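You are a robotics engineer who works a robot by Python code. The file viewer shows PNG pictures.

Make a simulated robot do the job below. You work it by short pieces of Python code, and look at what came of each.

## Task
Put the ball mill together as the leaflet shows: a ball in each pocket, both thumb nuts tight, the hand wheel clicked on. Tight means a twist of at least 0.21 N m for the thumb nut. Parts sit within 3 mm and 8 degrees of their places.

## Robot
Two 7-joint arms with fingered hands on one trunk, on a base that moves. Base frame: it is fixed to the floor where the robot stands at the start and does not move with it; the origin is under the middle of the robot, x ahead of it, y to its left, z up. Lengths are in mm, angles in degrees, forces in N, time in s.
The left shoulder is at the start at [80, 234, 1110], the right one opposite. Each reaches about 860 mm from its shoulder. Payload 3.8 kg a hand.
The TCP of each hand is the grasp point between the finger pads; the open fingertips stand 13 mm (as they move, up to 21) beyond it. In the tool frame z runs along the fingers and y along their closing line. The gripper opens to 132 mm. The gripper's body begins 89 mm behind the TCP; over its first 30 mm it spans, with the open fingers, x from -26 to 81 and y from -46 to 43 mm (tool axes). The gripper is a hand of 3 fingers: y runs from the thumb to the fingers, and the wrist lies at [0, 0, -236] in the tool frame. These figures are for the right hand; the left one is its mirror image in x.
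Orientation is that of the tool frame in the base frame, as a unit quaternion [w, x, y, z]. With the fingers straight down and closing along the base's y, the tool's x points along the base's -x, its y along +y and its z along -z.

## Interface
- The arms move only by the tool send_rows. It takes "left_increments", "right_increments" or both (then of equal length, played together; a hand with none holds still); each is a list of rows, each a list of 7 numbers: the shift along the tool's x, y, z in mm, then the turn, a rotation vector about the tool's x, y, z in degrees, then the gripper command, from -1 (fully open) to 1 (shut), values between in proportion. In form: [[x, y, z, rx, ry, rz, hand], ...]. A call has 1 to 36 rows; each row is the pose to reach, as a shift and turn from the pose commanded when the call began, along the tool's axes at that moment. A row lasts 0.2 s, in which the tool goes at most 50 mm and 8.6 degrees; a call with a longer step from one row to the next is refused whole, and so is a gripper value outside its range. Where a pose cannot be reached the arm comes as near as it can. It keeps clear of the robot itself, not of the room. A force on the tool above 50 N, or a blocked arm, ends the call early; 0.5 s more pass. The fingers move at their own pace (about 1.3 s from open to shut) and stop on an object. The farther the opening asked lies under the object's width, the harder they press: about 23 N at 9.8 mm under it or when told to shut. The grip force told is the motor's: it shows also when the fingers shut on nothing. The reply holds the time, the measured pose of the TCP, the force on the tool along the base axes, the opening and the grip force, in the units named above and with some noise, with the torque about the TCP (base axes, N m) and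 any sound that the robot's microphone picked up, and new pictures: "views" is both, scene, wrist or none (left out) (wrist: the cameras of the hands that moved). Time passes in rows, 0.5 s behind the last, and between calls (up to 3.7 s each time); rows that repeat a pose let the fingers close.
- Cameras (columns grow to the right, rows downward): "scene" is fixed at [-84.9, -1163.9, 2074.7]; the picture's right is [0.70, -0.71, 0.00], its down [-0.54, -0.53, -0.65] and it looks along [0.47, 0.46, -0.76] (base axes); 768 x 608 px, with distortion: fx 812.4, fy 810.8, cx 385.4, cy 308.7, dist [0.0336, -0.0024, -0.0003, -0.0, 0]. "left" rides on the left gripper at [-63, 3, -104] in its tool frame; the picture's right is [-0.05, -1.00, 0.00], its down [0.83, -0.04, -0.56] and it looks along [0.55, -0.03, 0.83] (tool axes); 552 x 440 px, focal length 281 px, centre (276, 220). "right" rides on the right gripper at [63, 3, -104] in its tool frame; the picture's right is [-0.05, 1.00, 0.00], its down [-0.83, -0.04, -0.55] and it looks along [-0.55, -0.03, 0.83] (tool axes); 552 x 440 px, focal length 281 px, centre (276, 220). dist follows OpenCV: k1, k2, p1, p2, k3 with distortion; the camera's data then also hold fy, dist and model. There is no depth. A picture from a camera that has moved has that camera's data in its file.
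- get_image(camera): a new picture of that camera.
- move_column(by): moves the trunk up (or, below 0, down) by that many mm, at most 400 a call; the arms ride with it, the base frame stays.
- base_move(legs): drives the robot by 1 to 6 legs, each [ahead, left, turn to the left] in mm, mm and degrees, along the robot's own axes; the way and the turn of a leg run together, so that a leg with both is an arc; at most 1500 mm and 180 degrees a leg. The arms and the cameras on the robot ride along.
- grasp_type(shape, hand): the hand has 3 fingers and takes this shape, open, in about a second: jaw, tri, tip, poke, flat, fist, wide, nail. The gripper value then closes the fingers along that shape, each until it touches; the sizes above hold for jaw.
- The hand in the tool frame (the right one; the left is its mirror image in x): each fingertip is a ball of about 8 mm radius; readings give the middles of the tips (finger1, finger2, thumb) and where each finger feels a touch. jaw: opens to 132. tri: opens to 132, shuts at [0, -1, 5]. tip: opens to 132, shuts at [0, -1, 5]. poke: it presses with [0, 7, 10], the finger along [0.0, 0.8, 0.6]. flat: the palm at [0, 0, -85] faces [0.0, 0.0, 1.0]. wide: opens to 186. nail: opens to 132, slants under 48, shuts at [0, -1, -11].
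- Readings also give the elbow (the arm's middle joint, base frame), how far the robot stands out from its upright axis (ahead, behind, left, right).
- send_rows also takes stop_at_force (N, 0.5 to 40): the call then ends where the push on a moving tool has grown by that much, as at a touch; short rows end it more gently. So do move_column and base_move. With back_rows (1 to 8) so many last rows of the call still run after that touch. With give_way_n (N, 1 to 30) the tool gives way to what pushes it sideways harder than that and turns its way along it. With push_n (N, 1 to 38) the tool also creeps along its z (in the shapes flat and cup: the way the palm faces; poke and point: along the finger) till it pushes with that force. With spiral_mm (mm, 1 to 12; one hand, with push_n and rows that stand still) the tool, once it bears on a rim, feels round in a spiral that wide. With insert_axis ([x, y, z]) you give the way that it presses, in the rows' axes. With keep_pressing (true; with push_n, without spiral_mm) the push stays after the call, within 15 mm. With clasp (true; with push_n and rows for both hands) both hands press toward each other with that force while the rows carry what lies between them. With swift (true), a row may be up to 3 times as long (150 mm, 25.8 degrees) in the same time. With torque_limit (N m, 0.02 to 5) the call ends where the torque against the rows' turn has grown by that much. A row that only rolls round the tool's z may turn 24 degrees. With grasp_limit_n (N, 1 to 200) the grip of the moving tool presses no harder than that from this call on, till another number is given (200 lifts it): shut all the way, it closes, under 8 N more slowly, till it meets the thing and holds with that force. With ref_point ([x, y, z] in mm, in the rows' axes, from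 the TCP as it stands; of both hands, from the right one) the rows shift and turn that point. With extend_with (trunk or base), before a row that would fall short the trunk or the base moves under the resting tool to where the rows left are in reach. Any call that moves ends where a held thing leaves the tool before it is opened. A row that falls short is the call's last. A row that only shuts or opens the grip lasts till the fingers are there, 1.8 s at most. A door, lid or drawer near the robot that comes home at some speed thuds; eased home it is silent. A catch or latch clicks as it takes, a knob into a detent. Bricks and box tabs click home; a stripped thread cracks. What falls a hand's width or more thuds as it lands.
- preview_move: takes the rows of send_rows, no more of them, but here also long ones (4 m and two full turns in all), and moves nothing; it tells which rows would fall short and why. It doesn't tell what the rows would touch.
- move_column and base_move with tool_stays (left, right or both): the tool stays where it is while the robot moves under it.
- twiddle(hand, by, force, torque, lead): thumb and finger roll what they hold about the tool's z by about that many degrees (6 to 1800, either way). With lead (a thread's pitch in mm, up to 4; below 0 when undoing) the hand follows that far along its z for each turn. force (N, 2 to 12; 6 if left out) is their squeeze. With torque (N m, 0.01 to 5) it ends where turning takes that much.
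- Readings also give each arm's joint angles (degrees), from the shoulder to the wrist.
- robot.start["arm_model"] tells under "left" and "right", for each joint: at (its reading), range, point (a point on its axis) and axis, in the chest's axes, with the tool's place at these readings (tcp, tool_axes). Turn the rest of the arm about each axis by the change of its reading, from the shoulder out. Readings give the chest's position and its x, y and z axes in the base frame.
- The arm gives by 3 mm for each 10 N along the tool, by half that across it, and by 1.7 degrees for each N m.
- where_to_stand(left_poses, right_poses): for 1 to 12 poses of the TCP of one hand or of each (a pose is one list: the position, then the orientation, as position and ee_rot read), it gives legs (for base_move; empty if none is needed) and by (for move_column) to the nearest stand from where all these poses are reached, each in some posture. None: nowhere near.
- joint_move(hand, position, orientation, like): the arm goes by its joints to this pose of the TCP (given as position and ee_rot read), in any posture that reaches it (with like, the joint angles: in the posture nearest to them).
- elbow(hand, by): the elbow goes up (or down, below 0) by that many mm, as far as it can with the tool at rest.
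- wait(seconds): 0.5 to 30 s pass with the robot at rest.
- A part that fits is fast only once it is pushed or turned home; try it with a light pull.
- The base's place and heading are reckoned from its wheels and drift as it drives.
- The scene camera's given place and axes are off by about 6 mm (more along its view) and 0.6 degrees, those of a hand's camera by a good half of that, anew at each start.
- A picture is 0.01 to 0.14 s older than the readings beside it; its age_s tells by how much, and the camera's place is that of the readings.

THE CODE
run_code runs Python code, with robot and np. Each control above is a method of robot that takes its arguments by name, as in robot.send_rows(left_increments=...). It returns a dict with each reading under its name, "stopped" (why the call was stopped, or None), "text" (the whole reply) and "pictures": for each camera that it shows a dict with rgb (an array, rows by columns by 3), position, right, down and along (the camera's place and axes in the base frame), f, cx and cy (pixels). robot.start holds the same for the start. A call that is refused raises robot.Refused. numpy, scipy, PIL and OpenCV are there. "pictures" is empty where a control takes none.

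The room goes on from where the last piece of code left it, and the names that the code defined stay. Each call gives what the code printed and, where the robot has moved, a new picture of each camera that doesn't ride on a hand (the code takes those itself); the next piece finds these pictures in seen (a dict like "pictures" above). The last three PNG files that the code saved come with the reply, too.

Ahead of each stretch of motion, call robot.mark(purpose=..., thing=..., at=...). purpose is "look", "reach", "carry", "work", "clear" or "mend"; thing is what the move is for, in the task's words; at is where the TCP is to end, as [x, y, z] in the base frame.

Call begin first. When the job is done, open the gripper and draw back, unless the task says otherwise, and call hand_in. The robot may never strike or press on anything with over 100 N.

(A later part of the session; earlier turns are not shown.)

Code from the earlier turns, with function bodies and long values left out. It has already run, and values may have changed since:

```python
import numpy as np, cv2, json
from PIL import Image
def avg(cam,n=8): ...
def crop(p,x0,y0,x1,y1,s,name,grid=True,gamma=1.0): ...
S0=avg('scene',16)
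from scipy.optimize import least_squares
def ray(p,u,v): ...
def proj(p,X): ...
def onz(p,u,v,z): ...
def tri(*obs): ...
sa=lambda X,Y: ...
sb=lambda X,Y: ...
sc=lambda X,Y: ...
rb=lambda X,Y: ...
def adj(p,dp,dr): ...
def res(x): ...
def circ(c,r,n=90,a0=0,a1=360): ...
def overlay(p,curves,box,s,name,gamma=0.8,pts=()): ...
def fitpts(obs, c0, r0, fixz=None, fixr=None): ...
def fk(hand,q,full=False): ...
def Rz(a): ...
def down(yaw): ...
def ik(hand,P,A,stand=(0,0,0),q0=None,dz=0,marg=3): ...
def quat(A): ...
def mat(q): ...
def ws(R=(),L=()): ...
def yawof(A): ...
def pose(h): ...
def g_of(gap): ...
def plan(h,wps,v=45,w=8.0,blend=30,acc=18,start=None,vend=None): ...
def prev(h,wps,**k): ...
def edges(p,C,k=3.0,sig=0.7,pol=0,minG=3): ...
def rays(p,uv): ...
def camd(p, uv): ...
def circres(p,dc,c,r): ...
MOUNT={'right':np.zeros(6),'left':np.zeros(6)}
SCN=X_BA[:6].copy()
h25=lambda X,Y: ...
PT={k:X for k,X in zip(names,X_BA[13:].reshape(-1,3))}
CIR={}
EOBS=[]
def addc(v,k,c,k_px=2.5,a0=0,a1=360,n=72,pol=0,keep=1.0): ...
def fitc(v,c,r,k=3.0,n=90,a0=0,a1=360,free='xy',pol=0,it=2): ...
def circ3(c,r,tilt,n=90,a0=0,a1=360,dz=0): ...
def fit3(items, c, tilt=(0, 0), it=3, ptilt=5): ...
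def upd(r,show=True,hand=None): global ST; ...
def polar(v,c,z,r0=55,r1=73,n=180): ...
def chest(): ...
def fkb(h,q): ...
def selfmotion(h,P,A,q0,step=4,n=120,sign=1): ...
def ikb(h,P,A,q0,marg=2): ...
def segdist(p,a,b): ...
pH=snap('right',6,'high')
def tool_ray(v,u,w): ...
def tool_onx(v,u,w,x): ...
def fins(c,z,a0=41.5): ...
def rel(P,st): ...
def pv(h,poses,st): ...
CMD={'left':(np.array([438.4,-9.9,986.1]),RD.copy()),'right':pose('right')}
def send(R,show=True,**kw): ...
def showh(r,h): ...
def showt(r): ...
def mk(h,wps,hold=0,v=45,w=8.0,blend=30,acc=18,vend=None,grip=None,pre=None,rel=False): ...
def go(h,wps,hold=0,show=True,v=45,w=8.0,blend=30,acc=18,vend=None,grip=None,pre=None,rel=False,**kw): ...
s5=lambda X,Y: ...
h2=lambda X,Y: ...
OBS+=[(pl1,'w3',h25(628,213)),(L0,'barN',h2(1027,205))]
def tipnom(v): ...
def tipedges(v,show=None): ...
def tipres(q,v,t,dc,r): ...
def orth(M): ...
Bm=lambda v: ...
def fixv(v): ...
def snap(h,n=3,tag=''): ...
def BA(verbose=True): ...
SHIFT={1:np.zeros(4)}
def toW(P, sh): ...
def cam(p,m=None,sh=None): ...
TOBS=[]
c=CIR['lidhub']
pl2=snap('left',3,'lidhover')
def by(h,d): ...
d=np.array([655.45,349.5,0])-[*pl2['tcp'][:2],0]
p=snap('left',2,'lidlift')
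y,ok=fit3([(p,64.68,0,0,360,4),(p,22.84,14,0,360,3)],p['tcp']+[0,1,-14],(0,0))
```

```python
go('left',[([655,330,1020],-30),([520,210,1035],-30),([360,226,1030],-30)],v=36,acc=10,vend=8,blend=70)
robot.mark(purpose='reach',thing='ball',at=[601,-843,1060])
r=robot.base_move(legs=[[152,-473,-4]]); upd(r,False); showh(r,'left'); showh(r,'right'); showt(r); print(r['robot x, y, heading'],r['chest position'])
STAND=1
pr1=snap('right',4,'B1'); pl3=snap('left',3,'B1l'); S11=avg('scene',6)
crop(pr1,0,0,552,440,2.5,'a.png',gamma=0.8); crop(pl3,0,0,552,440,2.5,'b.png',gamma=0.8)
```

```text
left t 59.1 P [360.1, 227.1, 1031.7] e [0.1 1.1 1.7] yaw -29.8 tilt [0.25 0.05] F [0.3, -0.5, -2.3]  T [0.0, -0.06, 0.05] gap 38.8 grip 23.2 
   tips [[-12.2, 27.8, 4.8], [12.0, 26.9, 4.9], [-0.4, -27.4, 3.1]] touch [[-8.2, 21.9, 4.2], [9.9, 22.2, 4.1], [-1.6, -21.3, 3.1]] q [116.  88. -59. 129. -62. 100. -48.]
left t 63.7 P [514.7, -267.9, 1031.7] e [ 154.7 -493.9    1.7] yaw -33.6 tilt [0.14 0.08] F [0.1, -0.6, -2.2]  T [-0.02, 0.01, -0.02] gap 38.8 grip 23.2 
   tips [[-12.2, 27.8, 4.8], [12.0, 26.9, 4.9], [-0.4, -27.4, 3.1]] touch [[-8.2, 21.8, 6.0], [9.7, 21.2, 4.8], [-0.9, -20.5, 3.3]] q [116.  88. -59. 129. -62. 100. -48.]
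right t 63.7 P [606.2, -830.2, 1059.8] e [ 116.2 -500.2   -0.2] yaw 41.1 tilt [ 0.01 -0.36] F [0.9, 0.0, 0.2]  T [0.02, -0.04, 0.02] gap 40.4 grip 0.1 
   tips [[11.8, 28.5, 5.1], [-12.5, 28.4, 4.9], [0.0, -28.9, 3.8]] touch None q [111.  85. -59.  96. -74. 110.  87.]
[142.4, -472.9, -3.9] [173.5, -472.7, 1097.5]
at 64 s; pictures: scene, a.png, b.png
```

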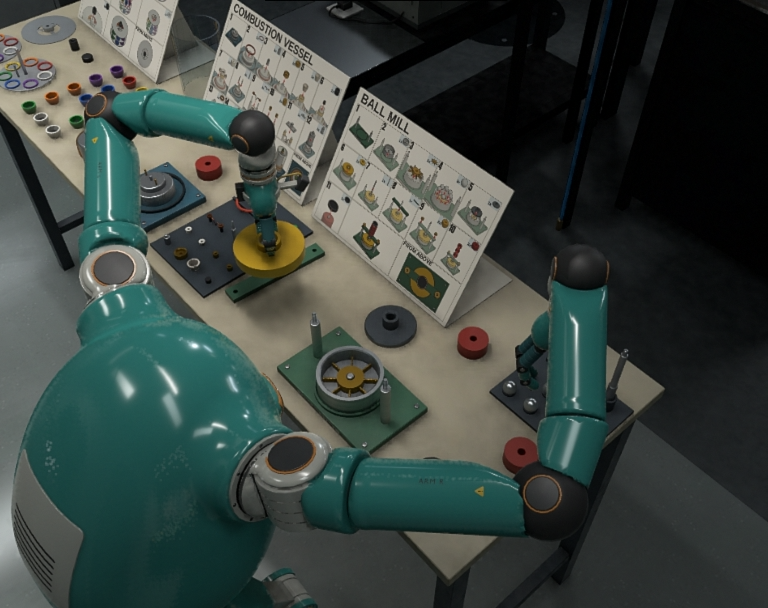

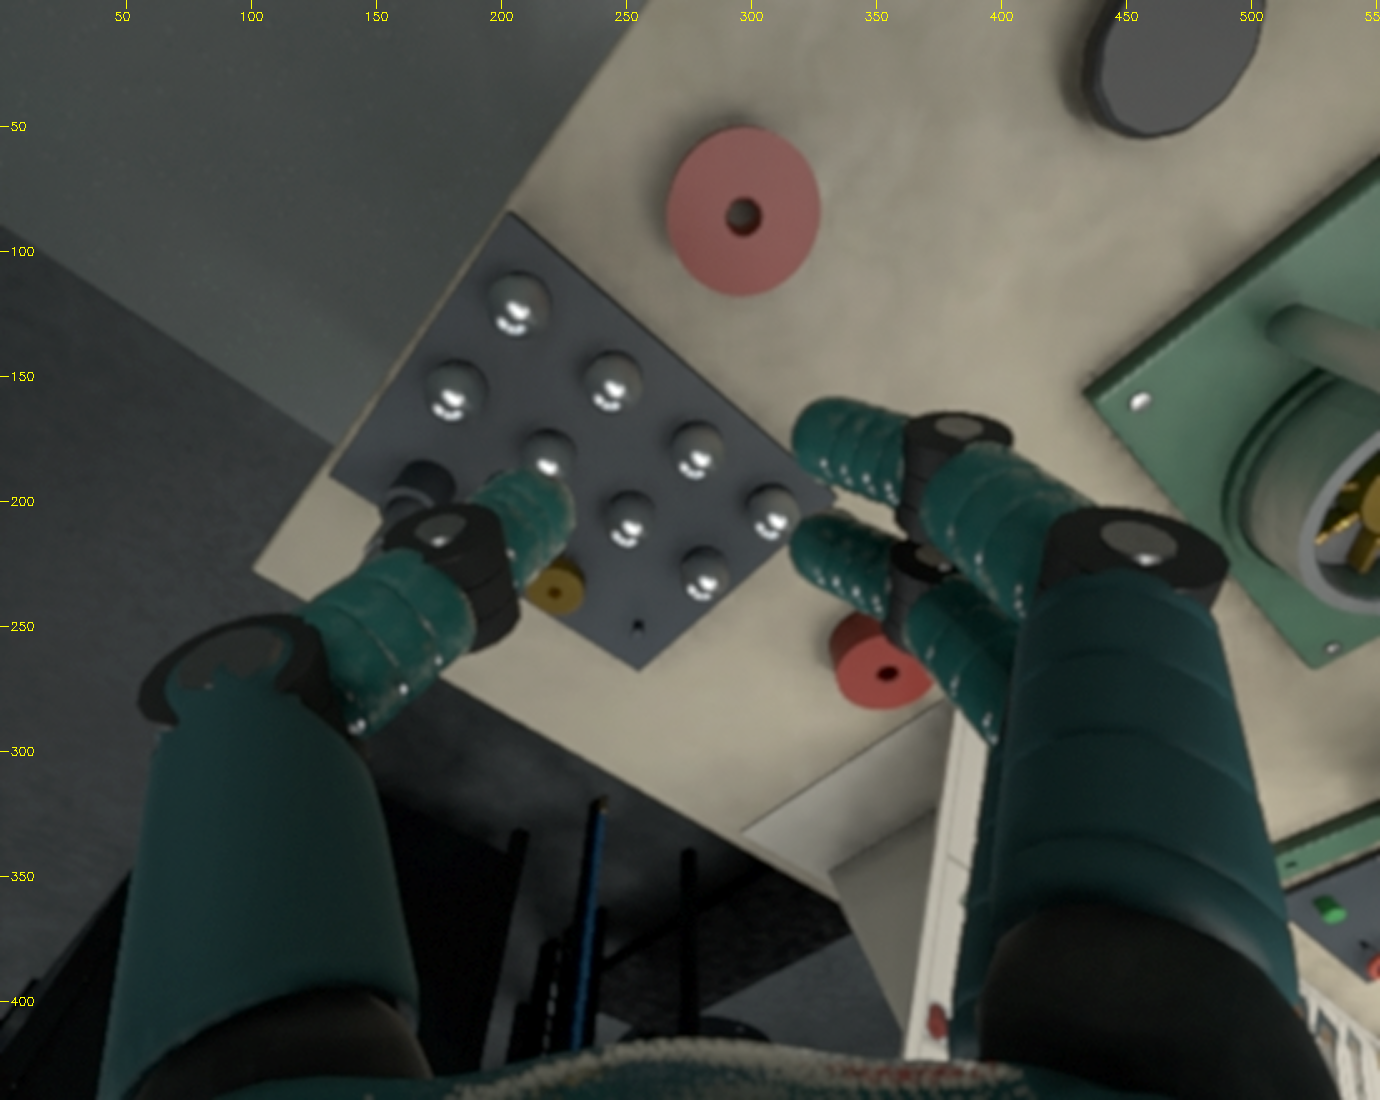

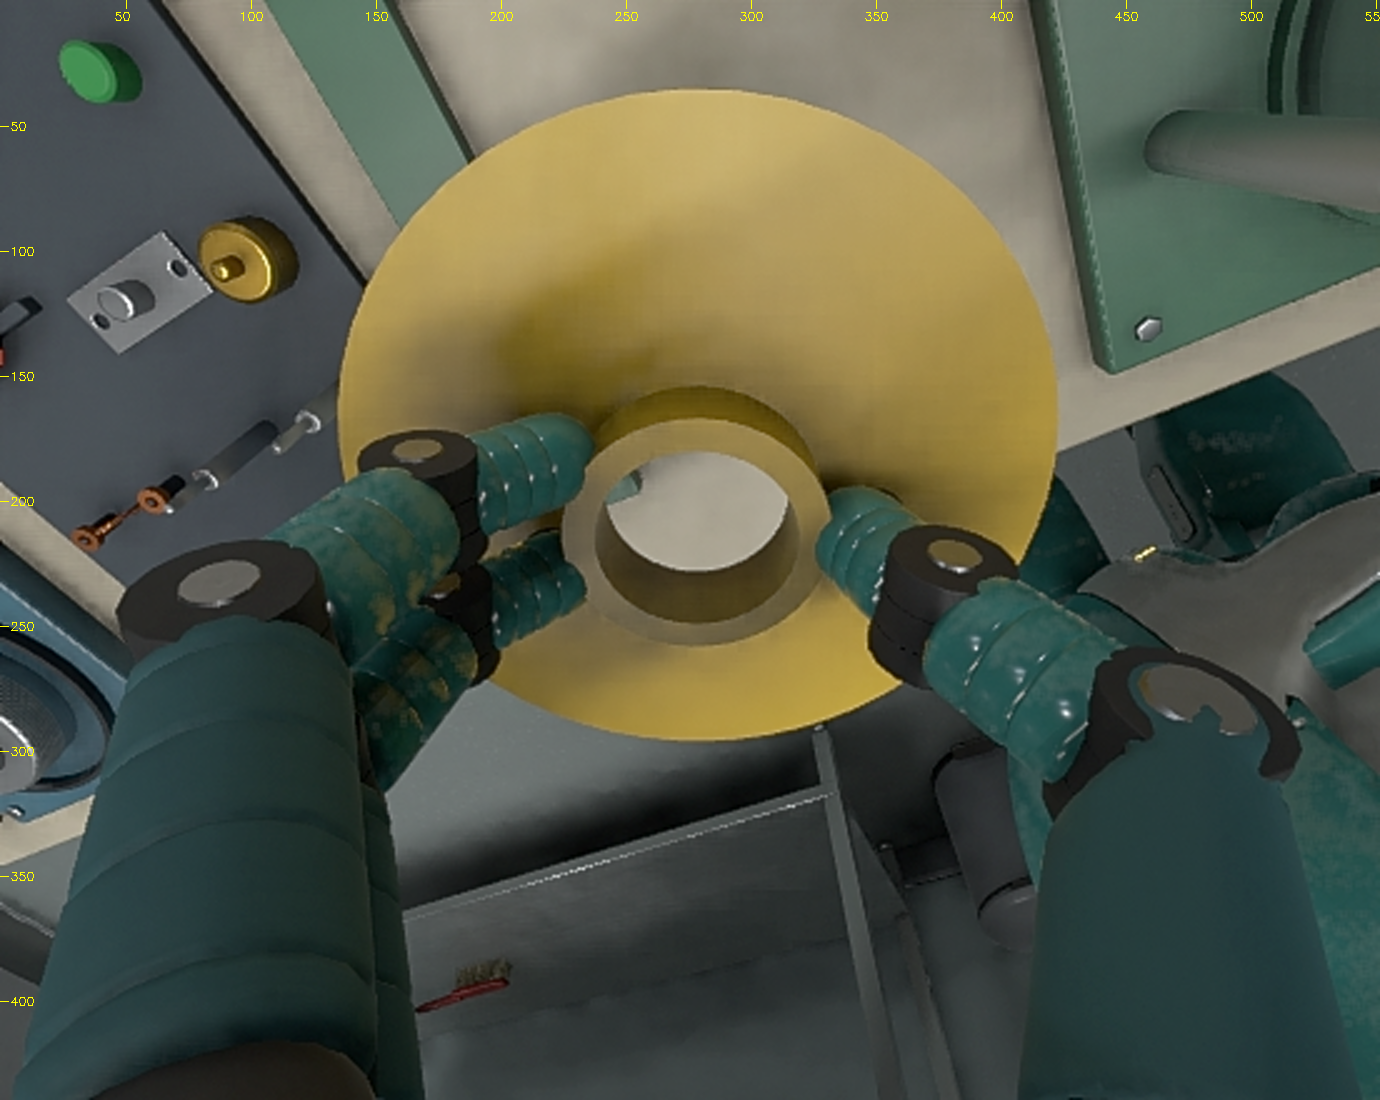

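```python
Rb=Rz(-3.8)
for h in CMD:
    P0,A0=CMD[h]; CMD[h]=(Rb@(P0-[0,-2.1,0])+[142.4,-472.9,0],Rb@A0); print(h,CMD[h][0],pose(h)[0],yawof(CMD[h][1]))
def cam(p,m=None,sh=None):
    if 'hand' not in p:
        m=SCN if m is None else m; q=adj(p,m[:3],m[3:]); old=True
    else:
        m=MOUNT[p['hand']] if m is None else m
        B=np.array([p['right'],p['down'],p['along']]).T; q=adj(p,B@m[:3],B@m[3:]); old=p['stand']==0
    if old:
        sh=SHIFT[1] if sh is None else sh; q=adj(q,toW(q['position'],sh)-q['position'],[0,0,sh[3]])
    return q
import inspect
for k,q in dict(boltFR=(1140,401),boltFL=(1332,648),w1=(887,673),w2=(743,216),trayFL=(640,670),trayNR=(511,209),nut1=(554,593)).items(): OBS.append((pr1,k,h25(*q)))
for k,q in dict(boltNL=(1149,328),vNL=(15,811)).items(): OBS.append((pl3,k,h25(*q)))
for k,q,z in (('w2',(608,708),877),('nut1',(861,311),868),('trayNR',(877,769),853)): OBS.append((S0,k,sb(*q))); PT[k]=onz(cam(S0),*sb(*q),z)
OBS.append((pH,'nut1',h25(57,632)))
def BA(verbose=True):
    pn=sorted({k for _,k,_ in OBS}); cn=sorted({k for _,k,_ in EOBS}); views=[]
    for v,_,_ in OBS+EOBS:
        if 'hand' in v and not any(v is u for u in views): views.append(v)
    vi={id(u):i for i,u in enumerate(views)}
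    x0=np.r_[SCN,MOUNT['right'],MOUNT['left'],np.zeros(6*len(views)),np.ravel([PT[k] for k in pn]),np.ravel([CIR[k] for k in cn]),SHIFT[1],8.3]
    o1=18+6*len(views); o2=o1+3*len(pn); o3=len(x0)-5
    mo=lambda x,h:x[6:12] if h=='right' else x[12:18]
    def cams(x):
        D={}; sc_=None
        for v,_,_ in OBS+EOBS:
            if id(v) in D: continue
            if 'hand' in v:
                i=vi[id(v)]; e=x[18+6*i:24+6*i]; q=cam(v,mo(x,v['hand']),x[o3:o3+4]); D[id(v)]=adj(q,e[:3],e[3:])
            else:
                if sc_ is None: sc_=cam(v,x[:6],x[o3:o3+4])
                D[id(v)]=sc_
        return D
    def f(x):
        D=cams(x); X=x[o1:o2].reshape(-1,3); Cc=x[o2:o3].reshape(-1,4); g=lambda k:X[pn.index(k)]
        r=[x[:3]/6,x[3:6]/.5,x[6:9]/3.5,x[9:12]/.35,x[12:15]/3.5,x[15:18]/.35,(x[18:o1].reshape(-1,6)/[.5,.5,.5,.06,.06,.06]).ravel(),x[o3:o3+4]/[20,20,.3,1],(x[-1:]-8.2)/.2]
        for v,k,uv in OBS: r.append((proj(D[id(v)],g(k))-uv)/(0.5 if 'hand' in v else 0.4))
        for v,k,dc in EOBS:
            c=Cc[cn.index(k)]; r.append(circres(D[id(v)],dc,c[:3],c[3])/0.3*np.sqrt(min(1,12/len(dc))))
        Tc={}
        for v,t,dc in TOBS:
            if id(v) not in Tc: Tc[id(v)]=cam(v,mo(x,v['hand']),np.zeros(4))
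            r.append(tipres(Tc[id(v)],v,t,dc,x[-1])/0.6*np.sqrt(1.5/len(dc)))
        for grp in (['boltNL','boltFR','boltNR','boltFL'],['barC','barF','barN'],['plateNL','plateFL','plateFR','plateNR'],['trayNL','trayFL','trayNR'],['vFL','vFR','vNL','vNR'],['postL','postR'],['w1','w2','w3']):
            grp=[k for k in grp if k in pn]; r.append(np.array([g(k)[2]-g(grp[0])[2] for k in grp[1:]])/.2)
        C=lambda k:Cc[cn.index(k)]
        r.append((C('bowl0')[2:]-C('bowl1')[2:])/.05); r.append([(C('starhub')[2]-865.7)/0.8]*4+[(C('w3top')[2]-g('w3')[2])/1]); r.append((C('lidhub')[:2]-C('lid')[:2])/.1)
        return np.concatenate(r)
    s=least_squares(f,x0,loss='soft_l1',f_scale=1.5,max_nfev=20); x=s.x
    SCN[:]=x[:6]; MOUNT['right']=x[6:12]; MOUNT['left']=x[12:18]; SHIFT[1]=x[o3:o3+4]
    for k,X in zip(pn,x[o1:o2].reshape(-1,3)): PT[k]=X
    for k,X in zip(cn,x[o2:o3].reshape(-1,4)): CIR[k]=X
    print('scene',SCN,'\nright',MOUNT['right'],'\nleft',MOUNT['left'],'shift',SHIFT[1],'tip r',x[-1],'rms',np.sqrt(np.mean(s.fun**2)))
    if verbose:
        D=cams(x); print({v['tag']:x[18+6*i:21+6*i].round(1).tolist() for i,v in enumerate(views)})
        for v,k,uv in OBS:
            e=proj(D[id(v)],PT[k])-uv
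            if np.linalg.norm(e)>1.0: print('  big',v.get('tag','scene'),k,e)
for v in (pl2,): addc(v,'lid',None,4); addc(v,'lidhub',None,4)
import time; t0=time.time(); BA(); print(time.time()-t0)
print({k:PT[k] for k in('w1','w2','w3','nut1','trayNL','trayNR','postL','postR','barC')},CIR['bowl2'],CIR['starhub'],CIR['disc'])
```

```text
left [ 516.73 -269.16 1030.  ] [ 514.7 -267.9 1031.7] -33.8
right [ 609.59 -832.55 1060.  ] [ 606.2 -830.2 1059.8] 41.199884355105524
lidhover lid 46 / 72 [655.22 349.58  64.82]
lidhover lidhub 49 / 72 [655.22 349.62  22.93]
scene [-2.25  2.63 -1.3  -0.09  0.05  0.49] 
right [ 0.75  0.03 -3.44  0.06  0.49  0.26] 
left [-3.21 -4.43  3.45  0.14  0.03 -0.11] shift [-0.68 -0.56  0.02 -0.1 ] tip r 8.39850931976386 rms 0.4040724570723662
{'start': [0.7, -0.6, -0.1], 'way1': [0.0, -0.7, -0.9], 'hoverbowl': [-0.8, 0.3, 0.1], 'bowlhover': [0.2, -0.3, -0.4], 'bowlgrip': [0.2, 0.2, 0.1], 'high': [0.3, -0.2, -0.4], 'starhover1': [0.1, 0.4, 0.8], 'starhover2': [-0.1, 0.5, -0.5], 'lidway': [1.1, 0.1, 0.5], 'B1': [1.5, 1.4, 0.2], 'B1l': [-1.2, 1.0, -0.3], 'hover4': [-0.9, 0.2, 0.4], 'lidhover': [-1.0, -0.0, 0.0]}
  big high nut1 [ 2.36 -0.23]
27.80048632621765
{'w1': array([ 703.2 , -607.79,  876.6 ]), 'w2': array([ 574.46, -825.64,  876.63]), 'w3': array([663.13, 156.74, 876.6 ]), 'nut1': array([ 773.86, -785.93,  872.71]), 'trayNL': array([ 645.04, -698.44,  853.99]), 'trayNR': array([ 632.39, -898.31,  854.02]), 'postL': array([ 477.01, -423.14,  985.21]), 'postR': array([ 463.38, -612.55,  985.23]), 'barC': array([ 563.65, -197.89,  860.95])} [ 470.1  -518.03  908.29   60.24] [ 605.31 -304.25  866.46   24.63] [ 627.46 -464.24  859.51   50.7 ]
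at 64 s; pictures: none, as the robot has not moved
```

```python
def sil(q,c,r,n=48):
    d=c-q['position']; L=np.linalg.norm(d); d/=L; a=np.cross(d,[0,0,1.]); a=a/np.linalg.norm(a) if np.linalg.norm(a)>1e-3 else np.array([1.,0,0]); b=np.cross(d,a); t=np.linspace(0,2*np.pi,n,endpoint=False)
    return c-d*r*r/L+r*np.sqrt(1-(r/L)**2)*(np.cos(t)[:,None]*a+np.sin(t)[:,None]*b)
bs=dict(b1=((548,395),(773,511)),b2=((653,481),(700,449)),b3=((761,571),(615,379)),b4=((873,665),(520,301)),b5=((641,318),(706,572)),b6=((746,402),(631,517)),b7=((855,490),(550,456)),b8=((967,581),(457,388)))
BL={}
for k,(a,b) in bs.items():
    X,e=tri((cam(S0),*sb(*a)),(cam(pr1),*h25(*b))); BL[k]=X; print(k,X,e)
overlay(cam(pr1),[sil(cam(pr1),X,12.7) for X in BL.values()],(150,90,340,260),7,'a.png',gamma=0.5)
overlay(cam(S0),[sil(cam(S0),X,12.7) for X in BL.values()],(490,340,640,460),9,'b.png',gamma=0.5)
c=CIR['bowl2']; print(fitc(S11,[c[0],c[1],894],24.6,1.5))
a=np.clip(255*(np.clip(polar(S11,c,889,20,56,360),0,255)/160)**0.8,0,255).astype(np.uint8); a=cv2.resize(a,(1440,252))
for t in range(0,360,15): a[:,t*4][::4]=(0,0,255); cv2.putText(a,str(t),(t*4+2,245),0,0.4,(0,0,255),1)
Image.fromarray(a).save('c.png')
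```

```text
b1 [ 665.18 -727.69  869.15] [0.94 0.94]
b2 [ 657.55 -779.96  877.96] [0.66 0.66]
b3 [ 653.28 -829.62  880.23] [0.41 0.41]
b4 [ 651.15 -878.15  877.93] [0.03 0.03]
b5 [ 714.25 -730.83  870.34] [1.49 1.49]
b6 [ 699.15 -787.03  890.72] [1.19 1.19]
b7 [ 697.72 -833.89  887.55] [0.5 0.5]
b8 [ 699.32 -881.16  879.51] [0.81 0.81]
(array([ 470.7 , -518.16,  894.  ]), 24.6, 89)
at 64 s; pictures: a.png, b.png, c.png
```

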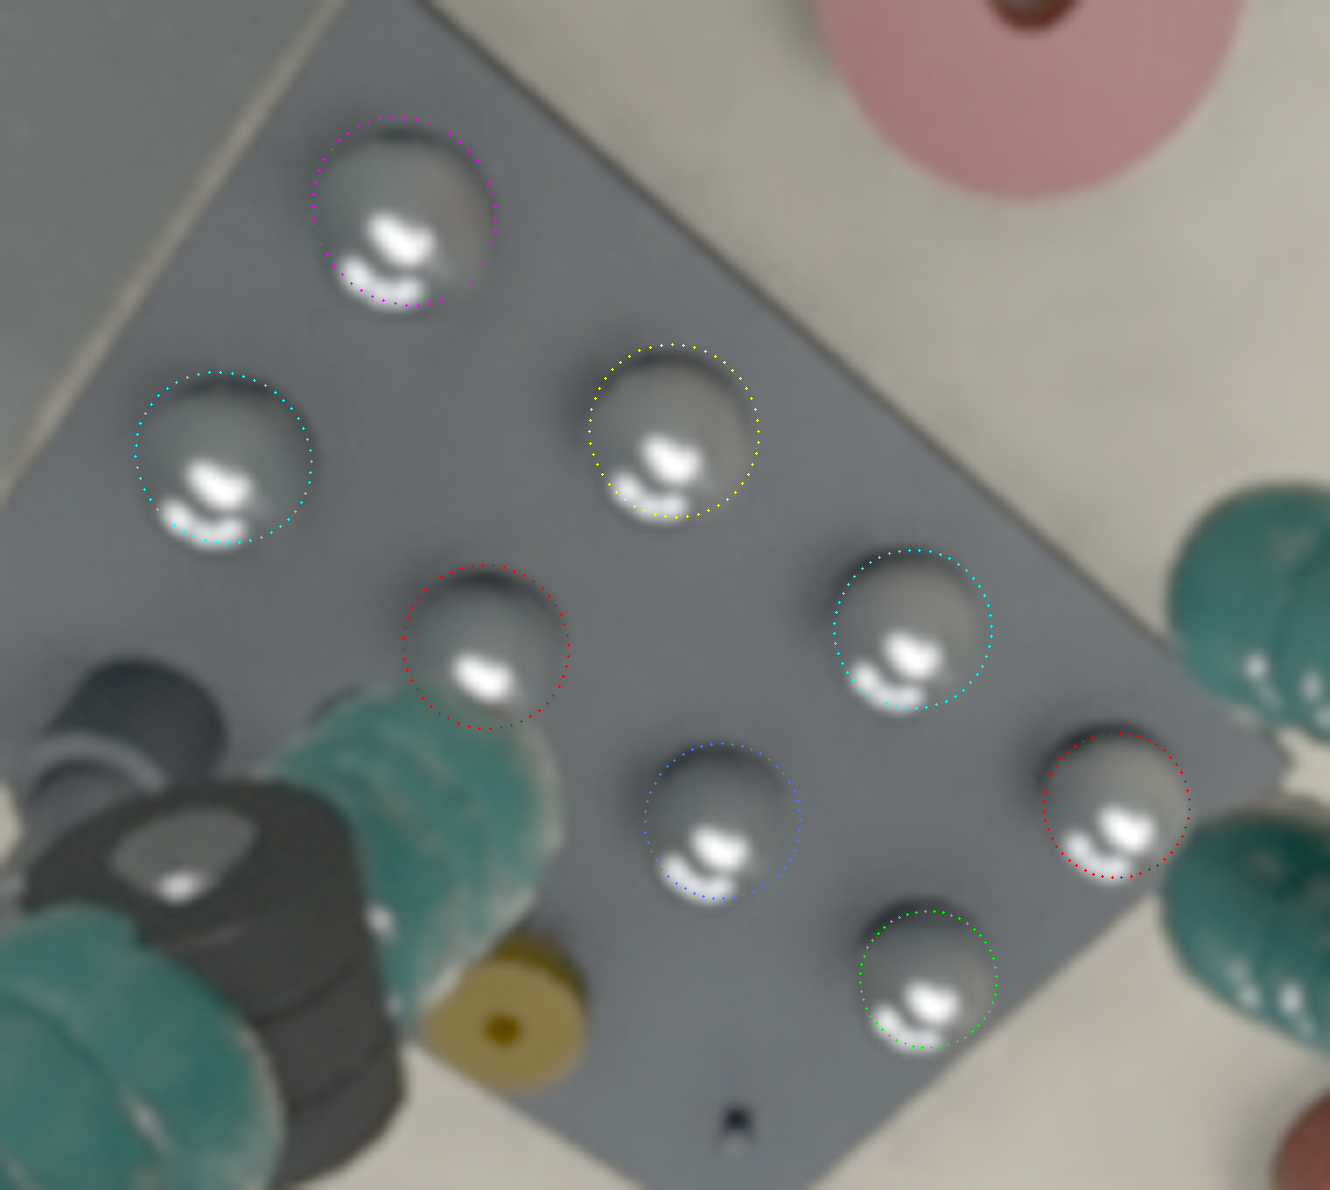

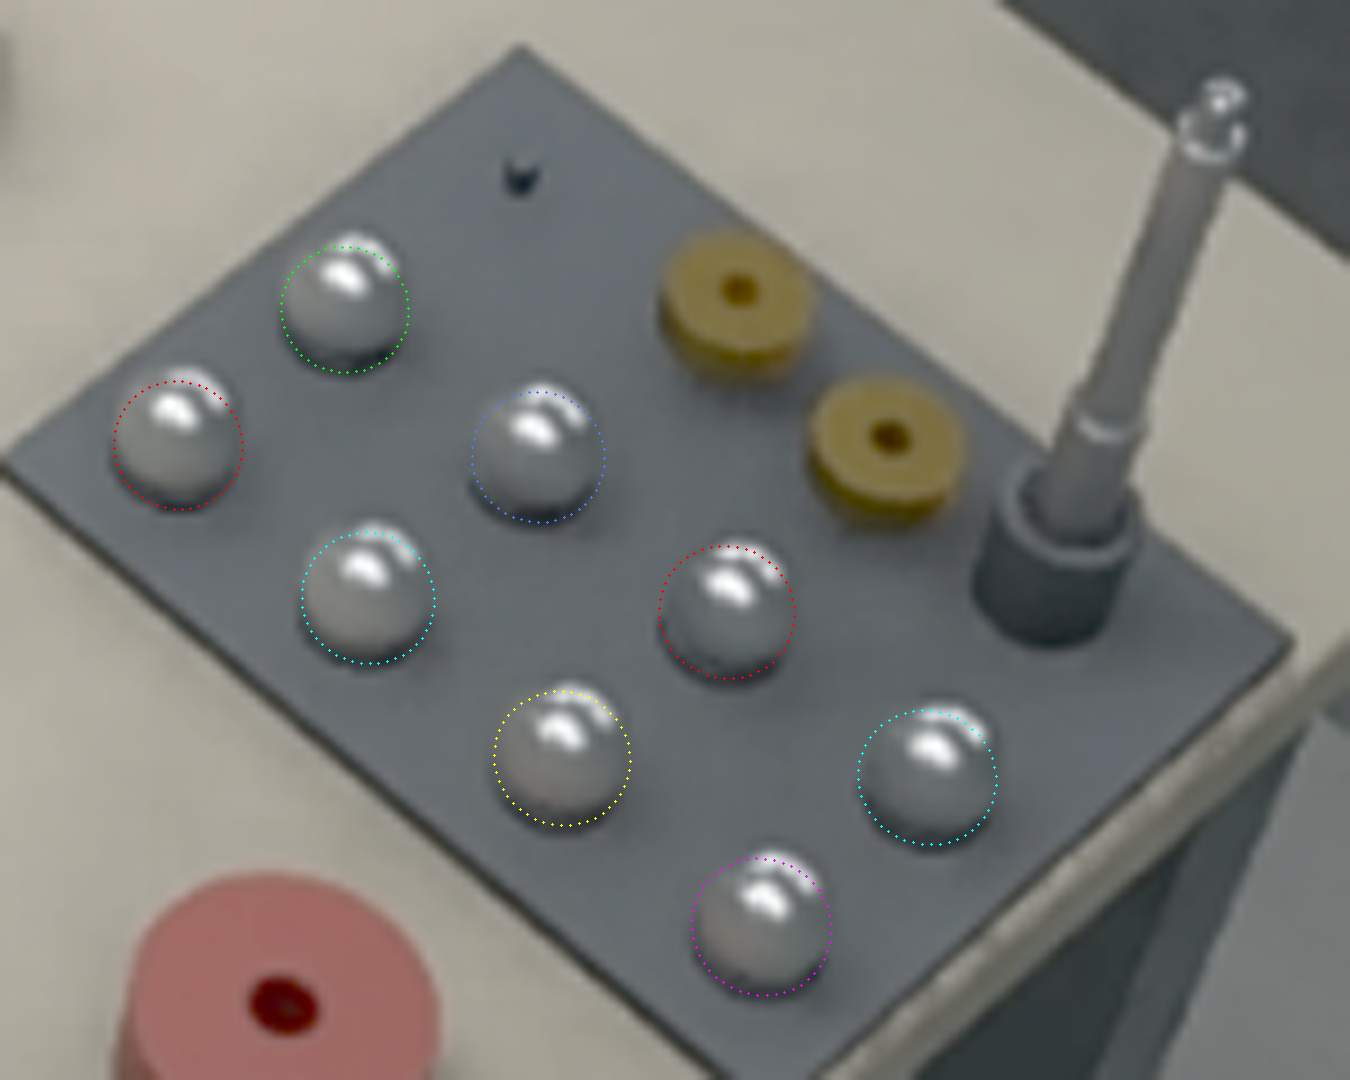

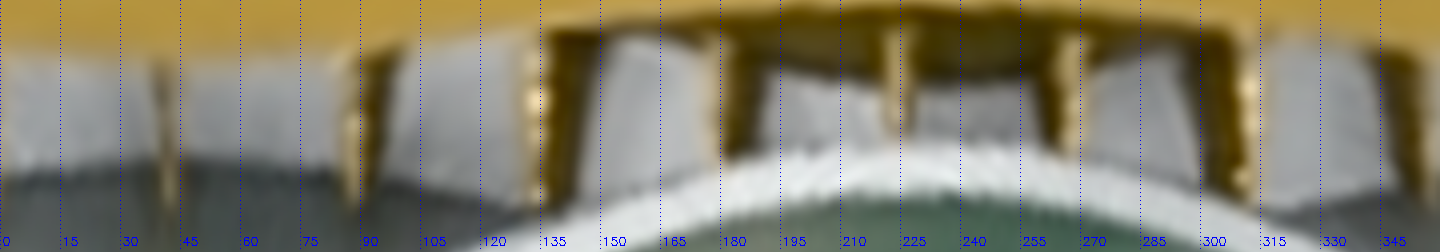

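```python
for k,(a,b) in bs.items():
    A_=onz(cam(S0),*sb(a[0],a[1]-3),866); B_=onz(cam(pr1),*h25(*b),866); BL[k]=0.5*(A_+B_); print(k,A_,B_)
b=BL['b1']; T=b-2*down(41)[:,1]
robot.mark(purpose='reach',thing='ball',at=[T[0],T[1],870])
go('right',[([T[0]-5,T[1]-10,960],41,g_of(40)),([T[0],T[1],900],41,g_of(40))],blend=50,hold=1)
p=snap('right',3,'b1hover'); print(p['tcp'])
overlay(cam(p),[sil(cam(p),X,12.7) for X in BL.values()],(0,0,552,440),2.5,'a.png',gamma=0.6,pts=[p['tcp']+p['A']@t for t in tipnom(p)])
```

```text
b1 [ 668.8  -724.81  866.  ] [ 665.85 -727.16  866.  ]
b2 [ 666.11 -774.65  866.  ] [ 661.79 -776.96  866.  ]
b3 [ 662.93 -824.56  866.  ] [ 658.41 -828.    866.  ]
b4 [ 659.53 -874.64  866.  ] [ 655.14 -878.46  866.  ]
b5 [ 719.55 -727.16  866.  ] [ 715.36 -730.18  866.  ]
b6 [ 716.66 -777.16  866.  ] [ 712.17 -780.96  866.  ]
b7 [ 713.48 -827.51  866.  ] [ 708.36 -830.75  866.  ]
b8 [ 710.12 -877.57  866.  ] [ 705.3  -881.27  866.  ]
right t 65.7 P [665.3, -728.9, 896.4] e [-3.3 -1.4 -3.6] yaw 41.1 tilt [-0.03 -0.25] F [-0.2, 0.8, -0.3]  T [0.0, 0.04, -0.01] gap 40.4 grip 0.1 
   tips [[11.8, 28.5, 5.1], [-12.5, 28.4, 4.9], [0.0, -28.9, 3.8]] touch None q [100.  66. -66.  95. -88.  93.  97.]
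[ 664.98 -727.29  897.53]
at 66 s; pictures: scene, a.png
```

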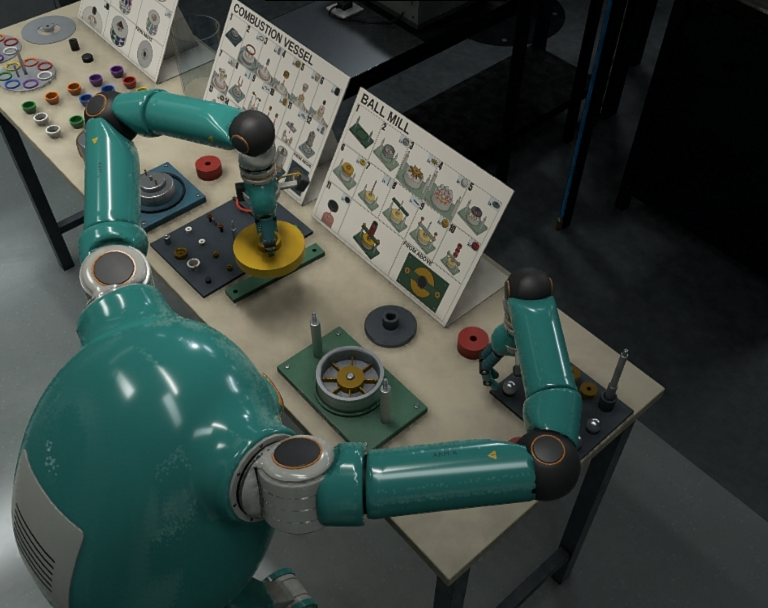

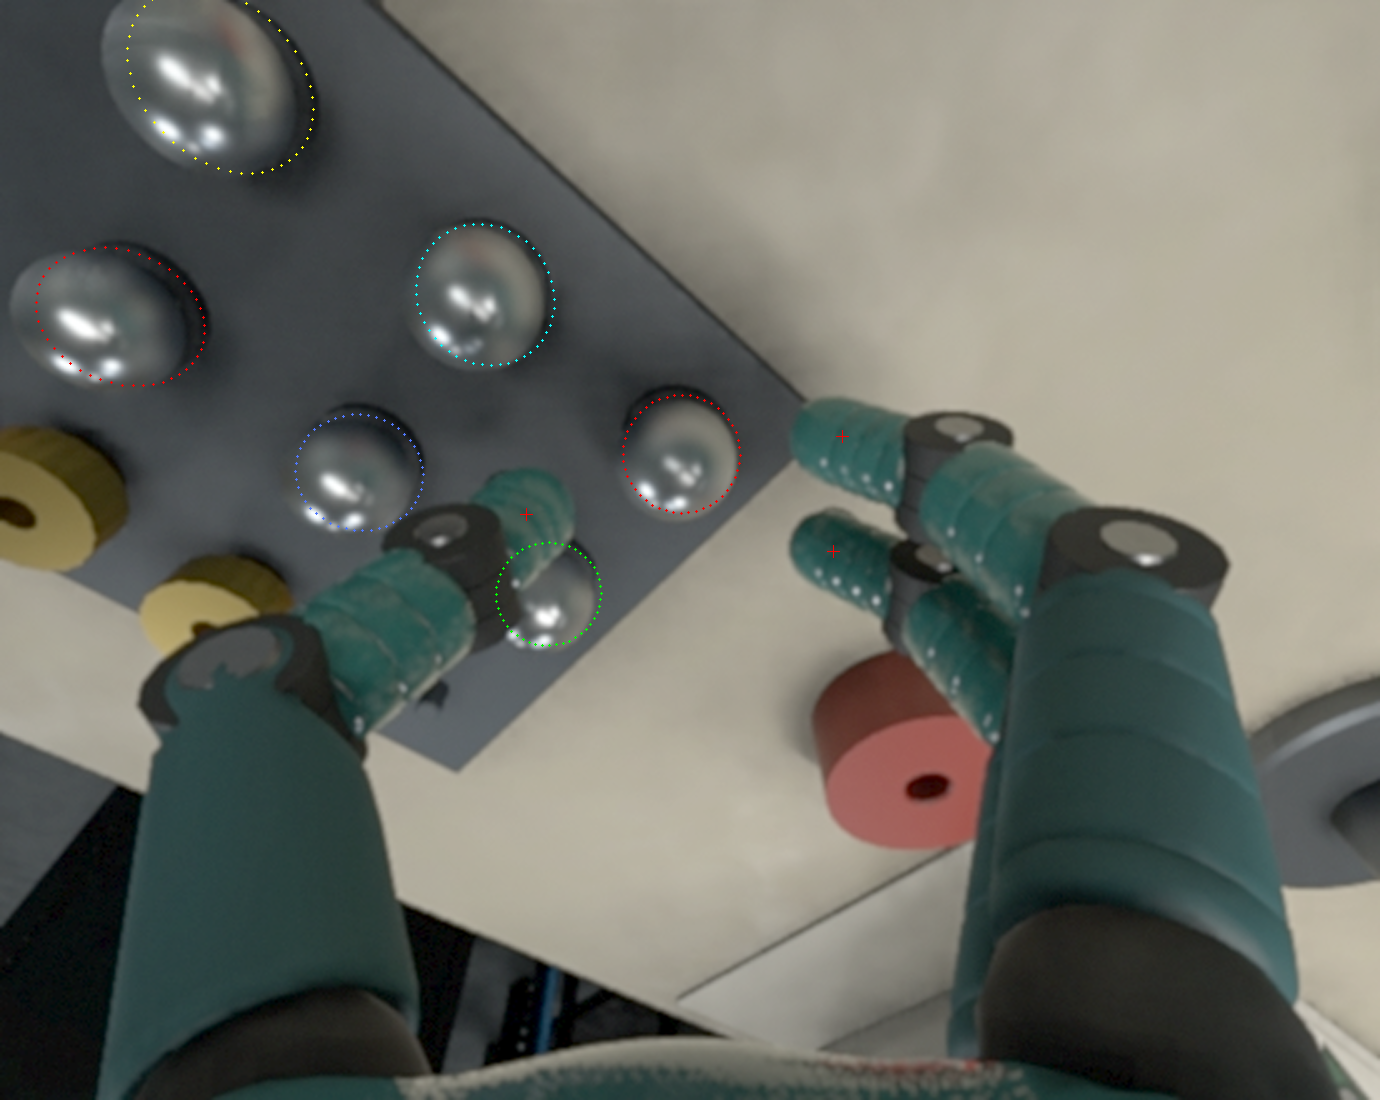

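```python
pb1=p
CMD['right']=(CMD['right'][0]+[-3.3,0.2,-2.3],CMD['right'][1])
ex=Rz(-3.7)[:,0]; ey=Rz(-3.7)[:,1]
def grid(x): return {f'b{i+1}':np.array([x[0],x[1],x[2]])+ex*x[4]*(i//4)-ey*x[5]*(i%4) for i in range(8)}
E=[]
G=grid([666.5,-726,868,12.7,50.8,50.3])
for k in('b1','b2','b3','b6','b7'):
    q=cam(pb1); e=edges(q,sil(q,G[k],12.7,60),3.5,minG=2); E.append((k,q,rays(q,e)))
def f(x):
    G=grid(x); out=[]
    for k,q,w in E:
        d=G[k]-q['position']; L=np.linalg.norm(d); out.append((np.arccos(w@d/L)-np.arcsin(x[3]/L))*L/0.3)
    return np.r_[np.concatenate(out),(x[3]-12.7)/.1,(x[4]-50.5)/1,(x[5]-50.2)/.3]
s=least_squares(f,[666.5,-726,868,12.7,50.8,50.3],loss='cauchy'); print(s.x); BL=grid(s.x)
overlay(cam(p),[sil(cam(p),X,s.x[3]) for X in BL.values()],(0,0,320,280),4,'a.png',gamma=0.6)
overlay(cam(pr1),[sil(cam(pr1),X,s.x[3]) for X in BL.values()],(150,90,340,260),5,'b.png',gamma=0.5)
```

```text
[ 614.08 -766.47 1004.98    0.03    0.11    0.11]
at 66 s; pictures: a.png, b.png
```

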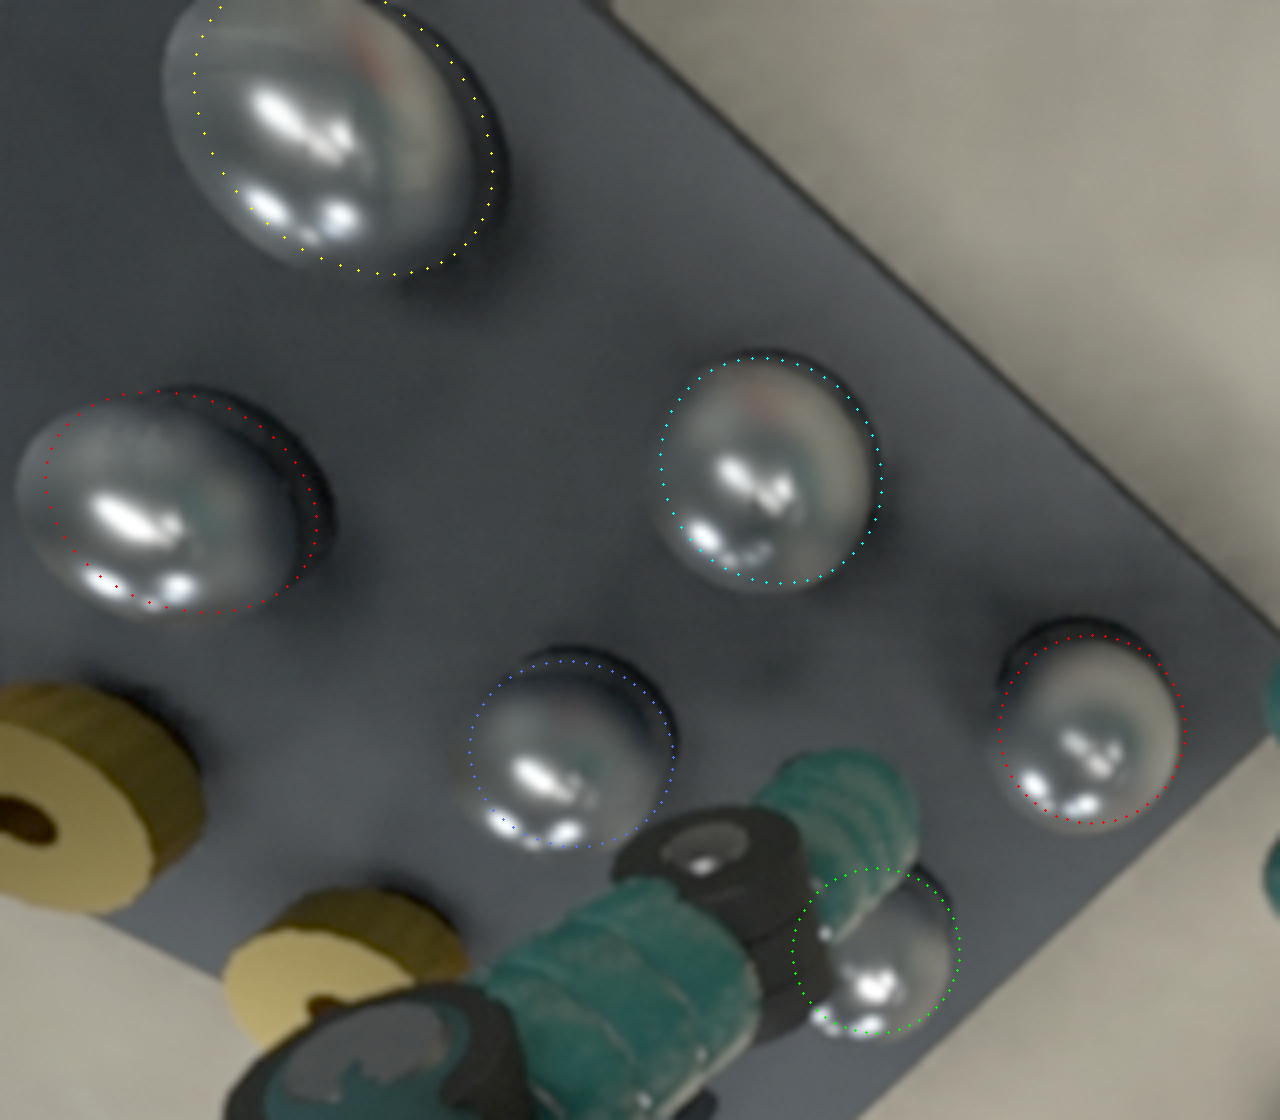

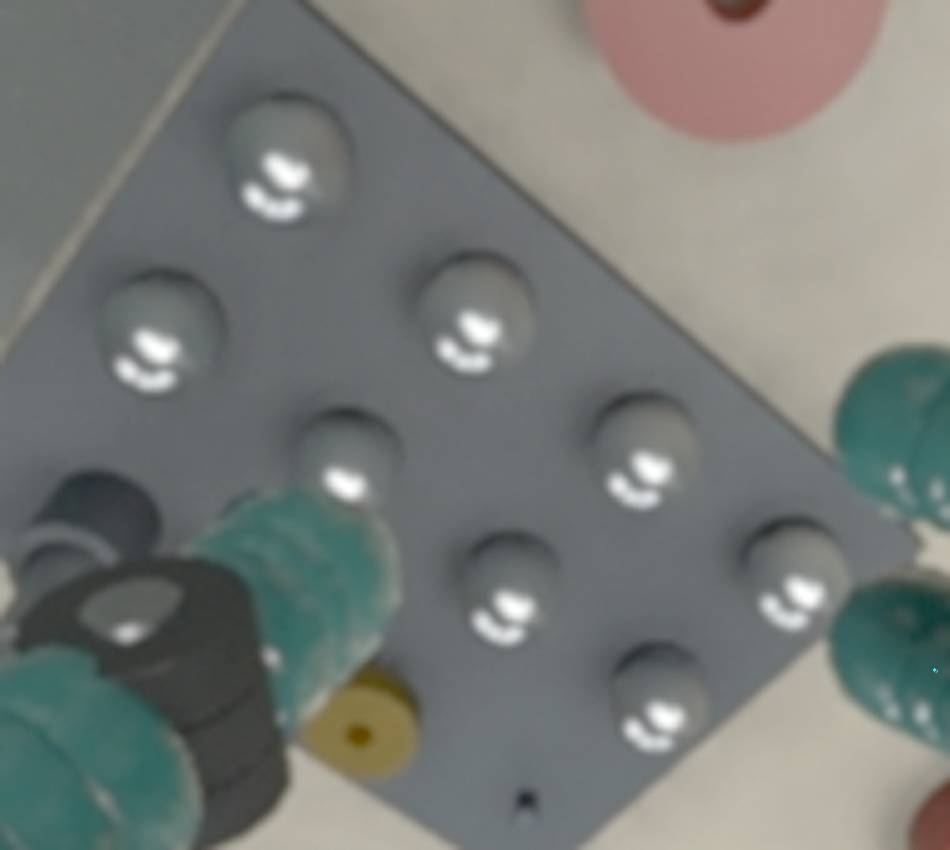

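```python
pts=dict(b1=[(992,745),(1030,818),(1090,835),(1160,808),(1184,735),(1150,660),(1020,672)],b2=[(651,480),(690,562),(770,594),(850,558),(872,470),(830,385),(680,392)],b3=[(162,90),(180,165),(250,243),(320,272),(178,15)],b7=[(16,495),(50,575),(150,620),(230,612),(60,413),(130,400)],b6=[(464,780),(490,830),(560,853),(490,695)])
q=cam(pb1); E=[(k,rays(q,np.array(v)/4.)) for k,v in pts.items()]
def f(x):
    G=grid(x); out=[]
    for k,w in E:
        d=G[k]-q['position']; L=np.linalg.norm(d); out.append((np.arccos(w@d/L)-np.arcsin(x[3]/L))*281/0.7)
    return np.r_[np.concatenate(out),(x[3]-12.7)/.1,(x[4]-50.3)/.5,(x[5]-50.2)/.3]
s=least_squares(f,[666.5,-726,868,12.7,50.8,50.3]); print(s.x,np.sqrt(np.mean(s.fun**2))); BL=grid(s.x)
overlay(cam(p),[sil(cam(p),X,s.x[3]) for X in BL.values()],(0,0,320,280),4,'a.png',gamma=0.6)
overlay(cam(pr1),[sil(cam(pr1),X,s.x[3]) for X in BL.values()],(150,90,340,260),5,'b.png',gamma=0.5)
print(onz(q,*h25(927,787),876.6),PT['w1'],onz(q,*h25(458,772),854),PT['trayFL'])
```

```text
[ 667.24 -726.28  870.6    12.7    49.68   50.42] 1.096685672197707
[ 702.41 -610.81  876.6 ] [ 703.2  -607.79  876.6 ] [ 806.54 -710.44  854.  ] [ 805.59 -708.5   854.  ]
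at 66 s; pictures: a.png, b.png
```

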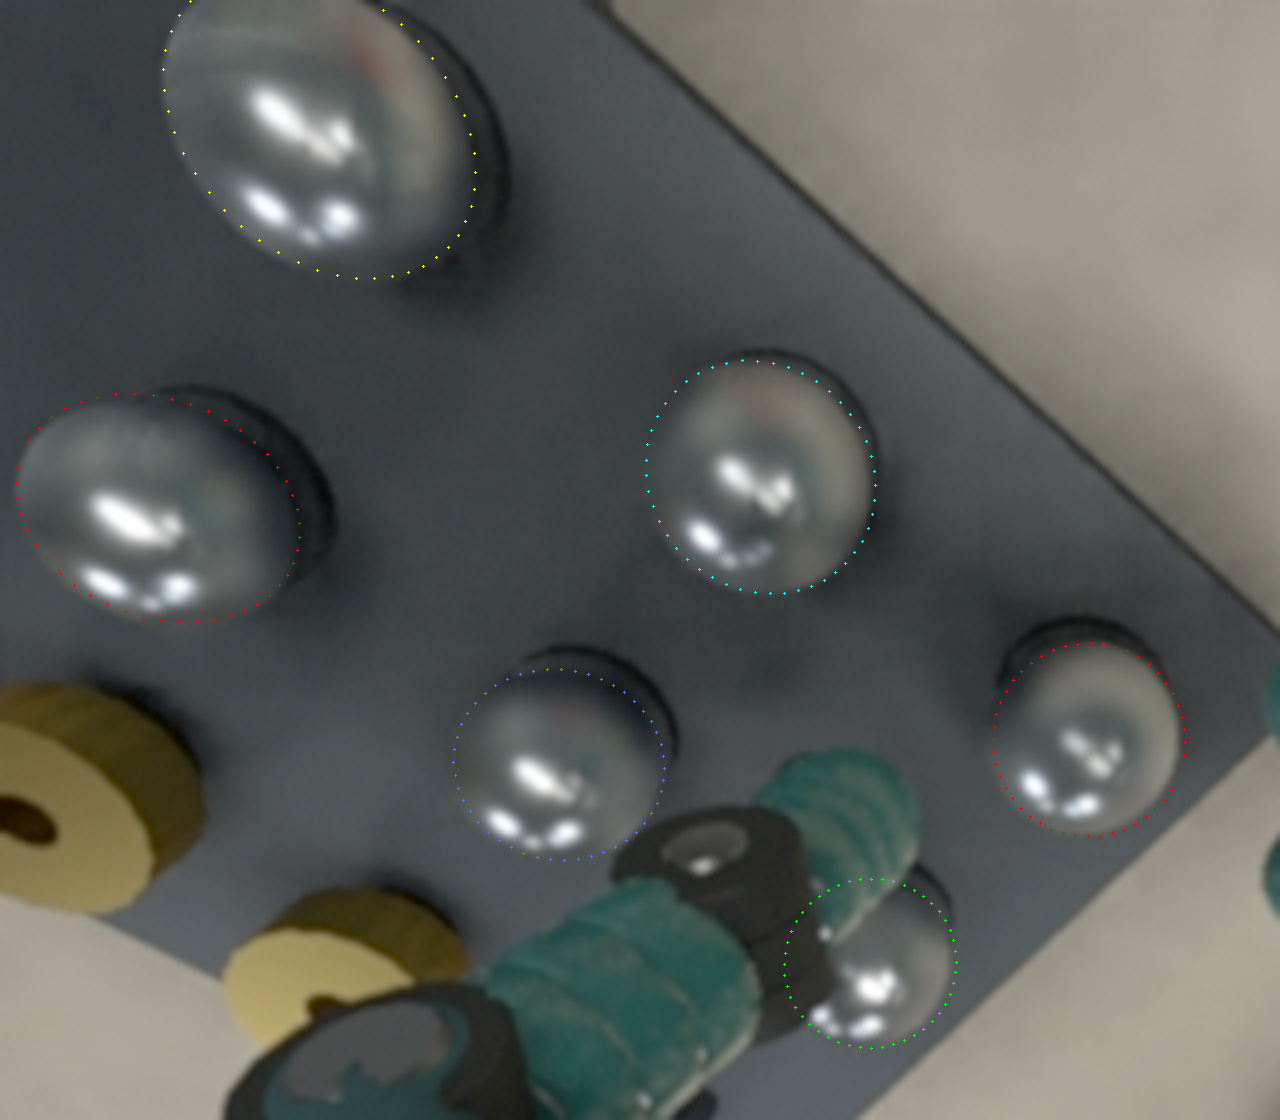

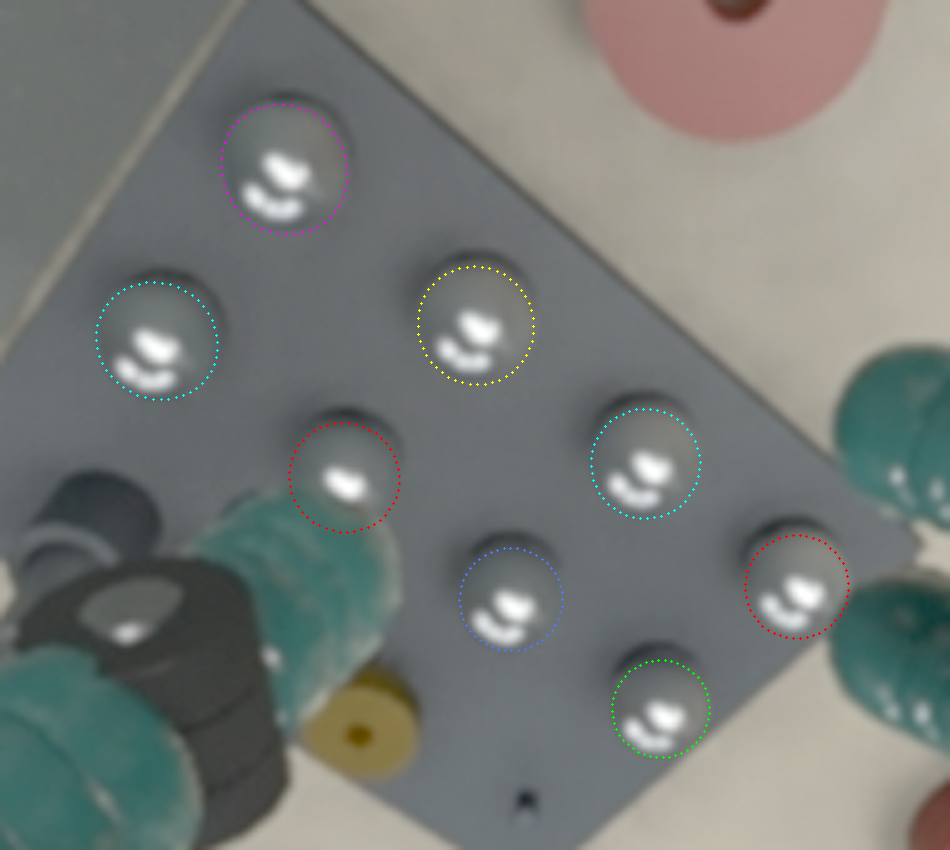

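```python
def ballT(k,yaw): b=BL[k]; return b-2*down(yaw)[:,1]+[0,0,4.0]
T=ballT('b1',41); d=T-pb1['tcp']; print(d)
go('right',[(by('right',[d[0],d[1],-10]),41),(by('right',d),41)],v=16,blend=5,grip=1.0,grasp_limit_n=12)
p=snap('right',2,'b1grip'); crop(p,150,100,400,300,4,'a.png',gamma=0.7)
```

```text
[  3.57  -0.5  -22.93]
right t 68.1 P [668.6, -730.1, 875.2] e [-0.3 -2.3  0.4] yaw 41.1 tilt [-0.03 -0.25] F [1.3, 0.0, 0.0]  T [0.0, 0.0, -0.01] gap 19.2 grip 6.7 
   tips [[12.1, 18.0, 4.4], [-12.2, 17.6, 4.8], [0.3, -16.7, 3.6]] touch [[7.5, 13.5, 5.5], [-6.9, 12.5, 5.0], [1.0, -10.0, 4.1]] q [ 98.  65. -66.  94. -89.  91.  96.]
at 68 s; pictures: scene, a.png
```

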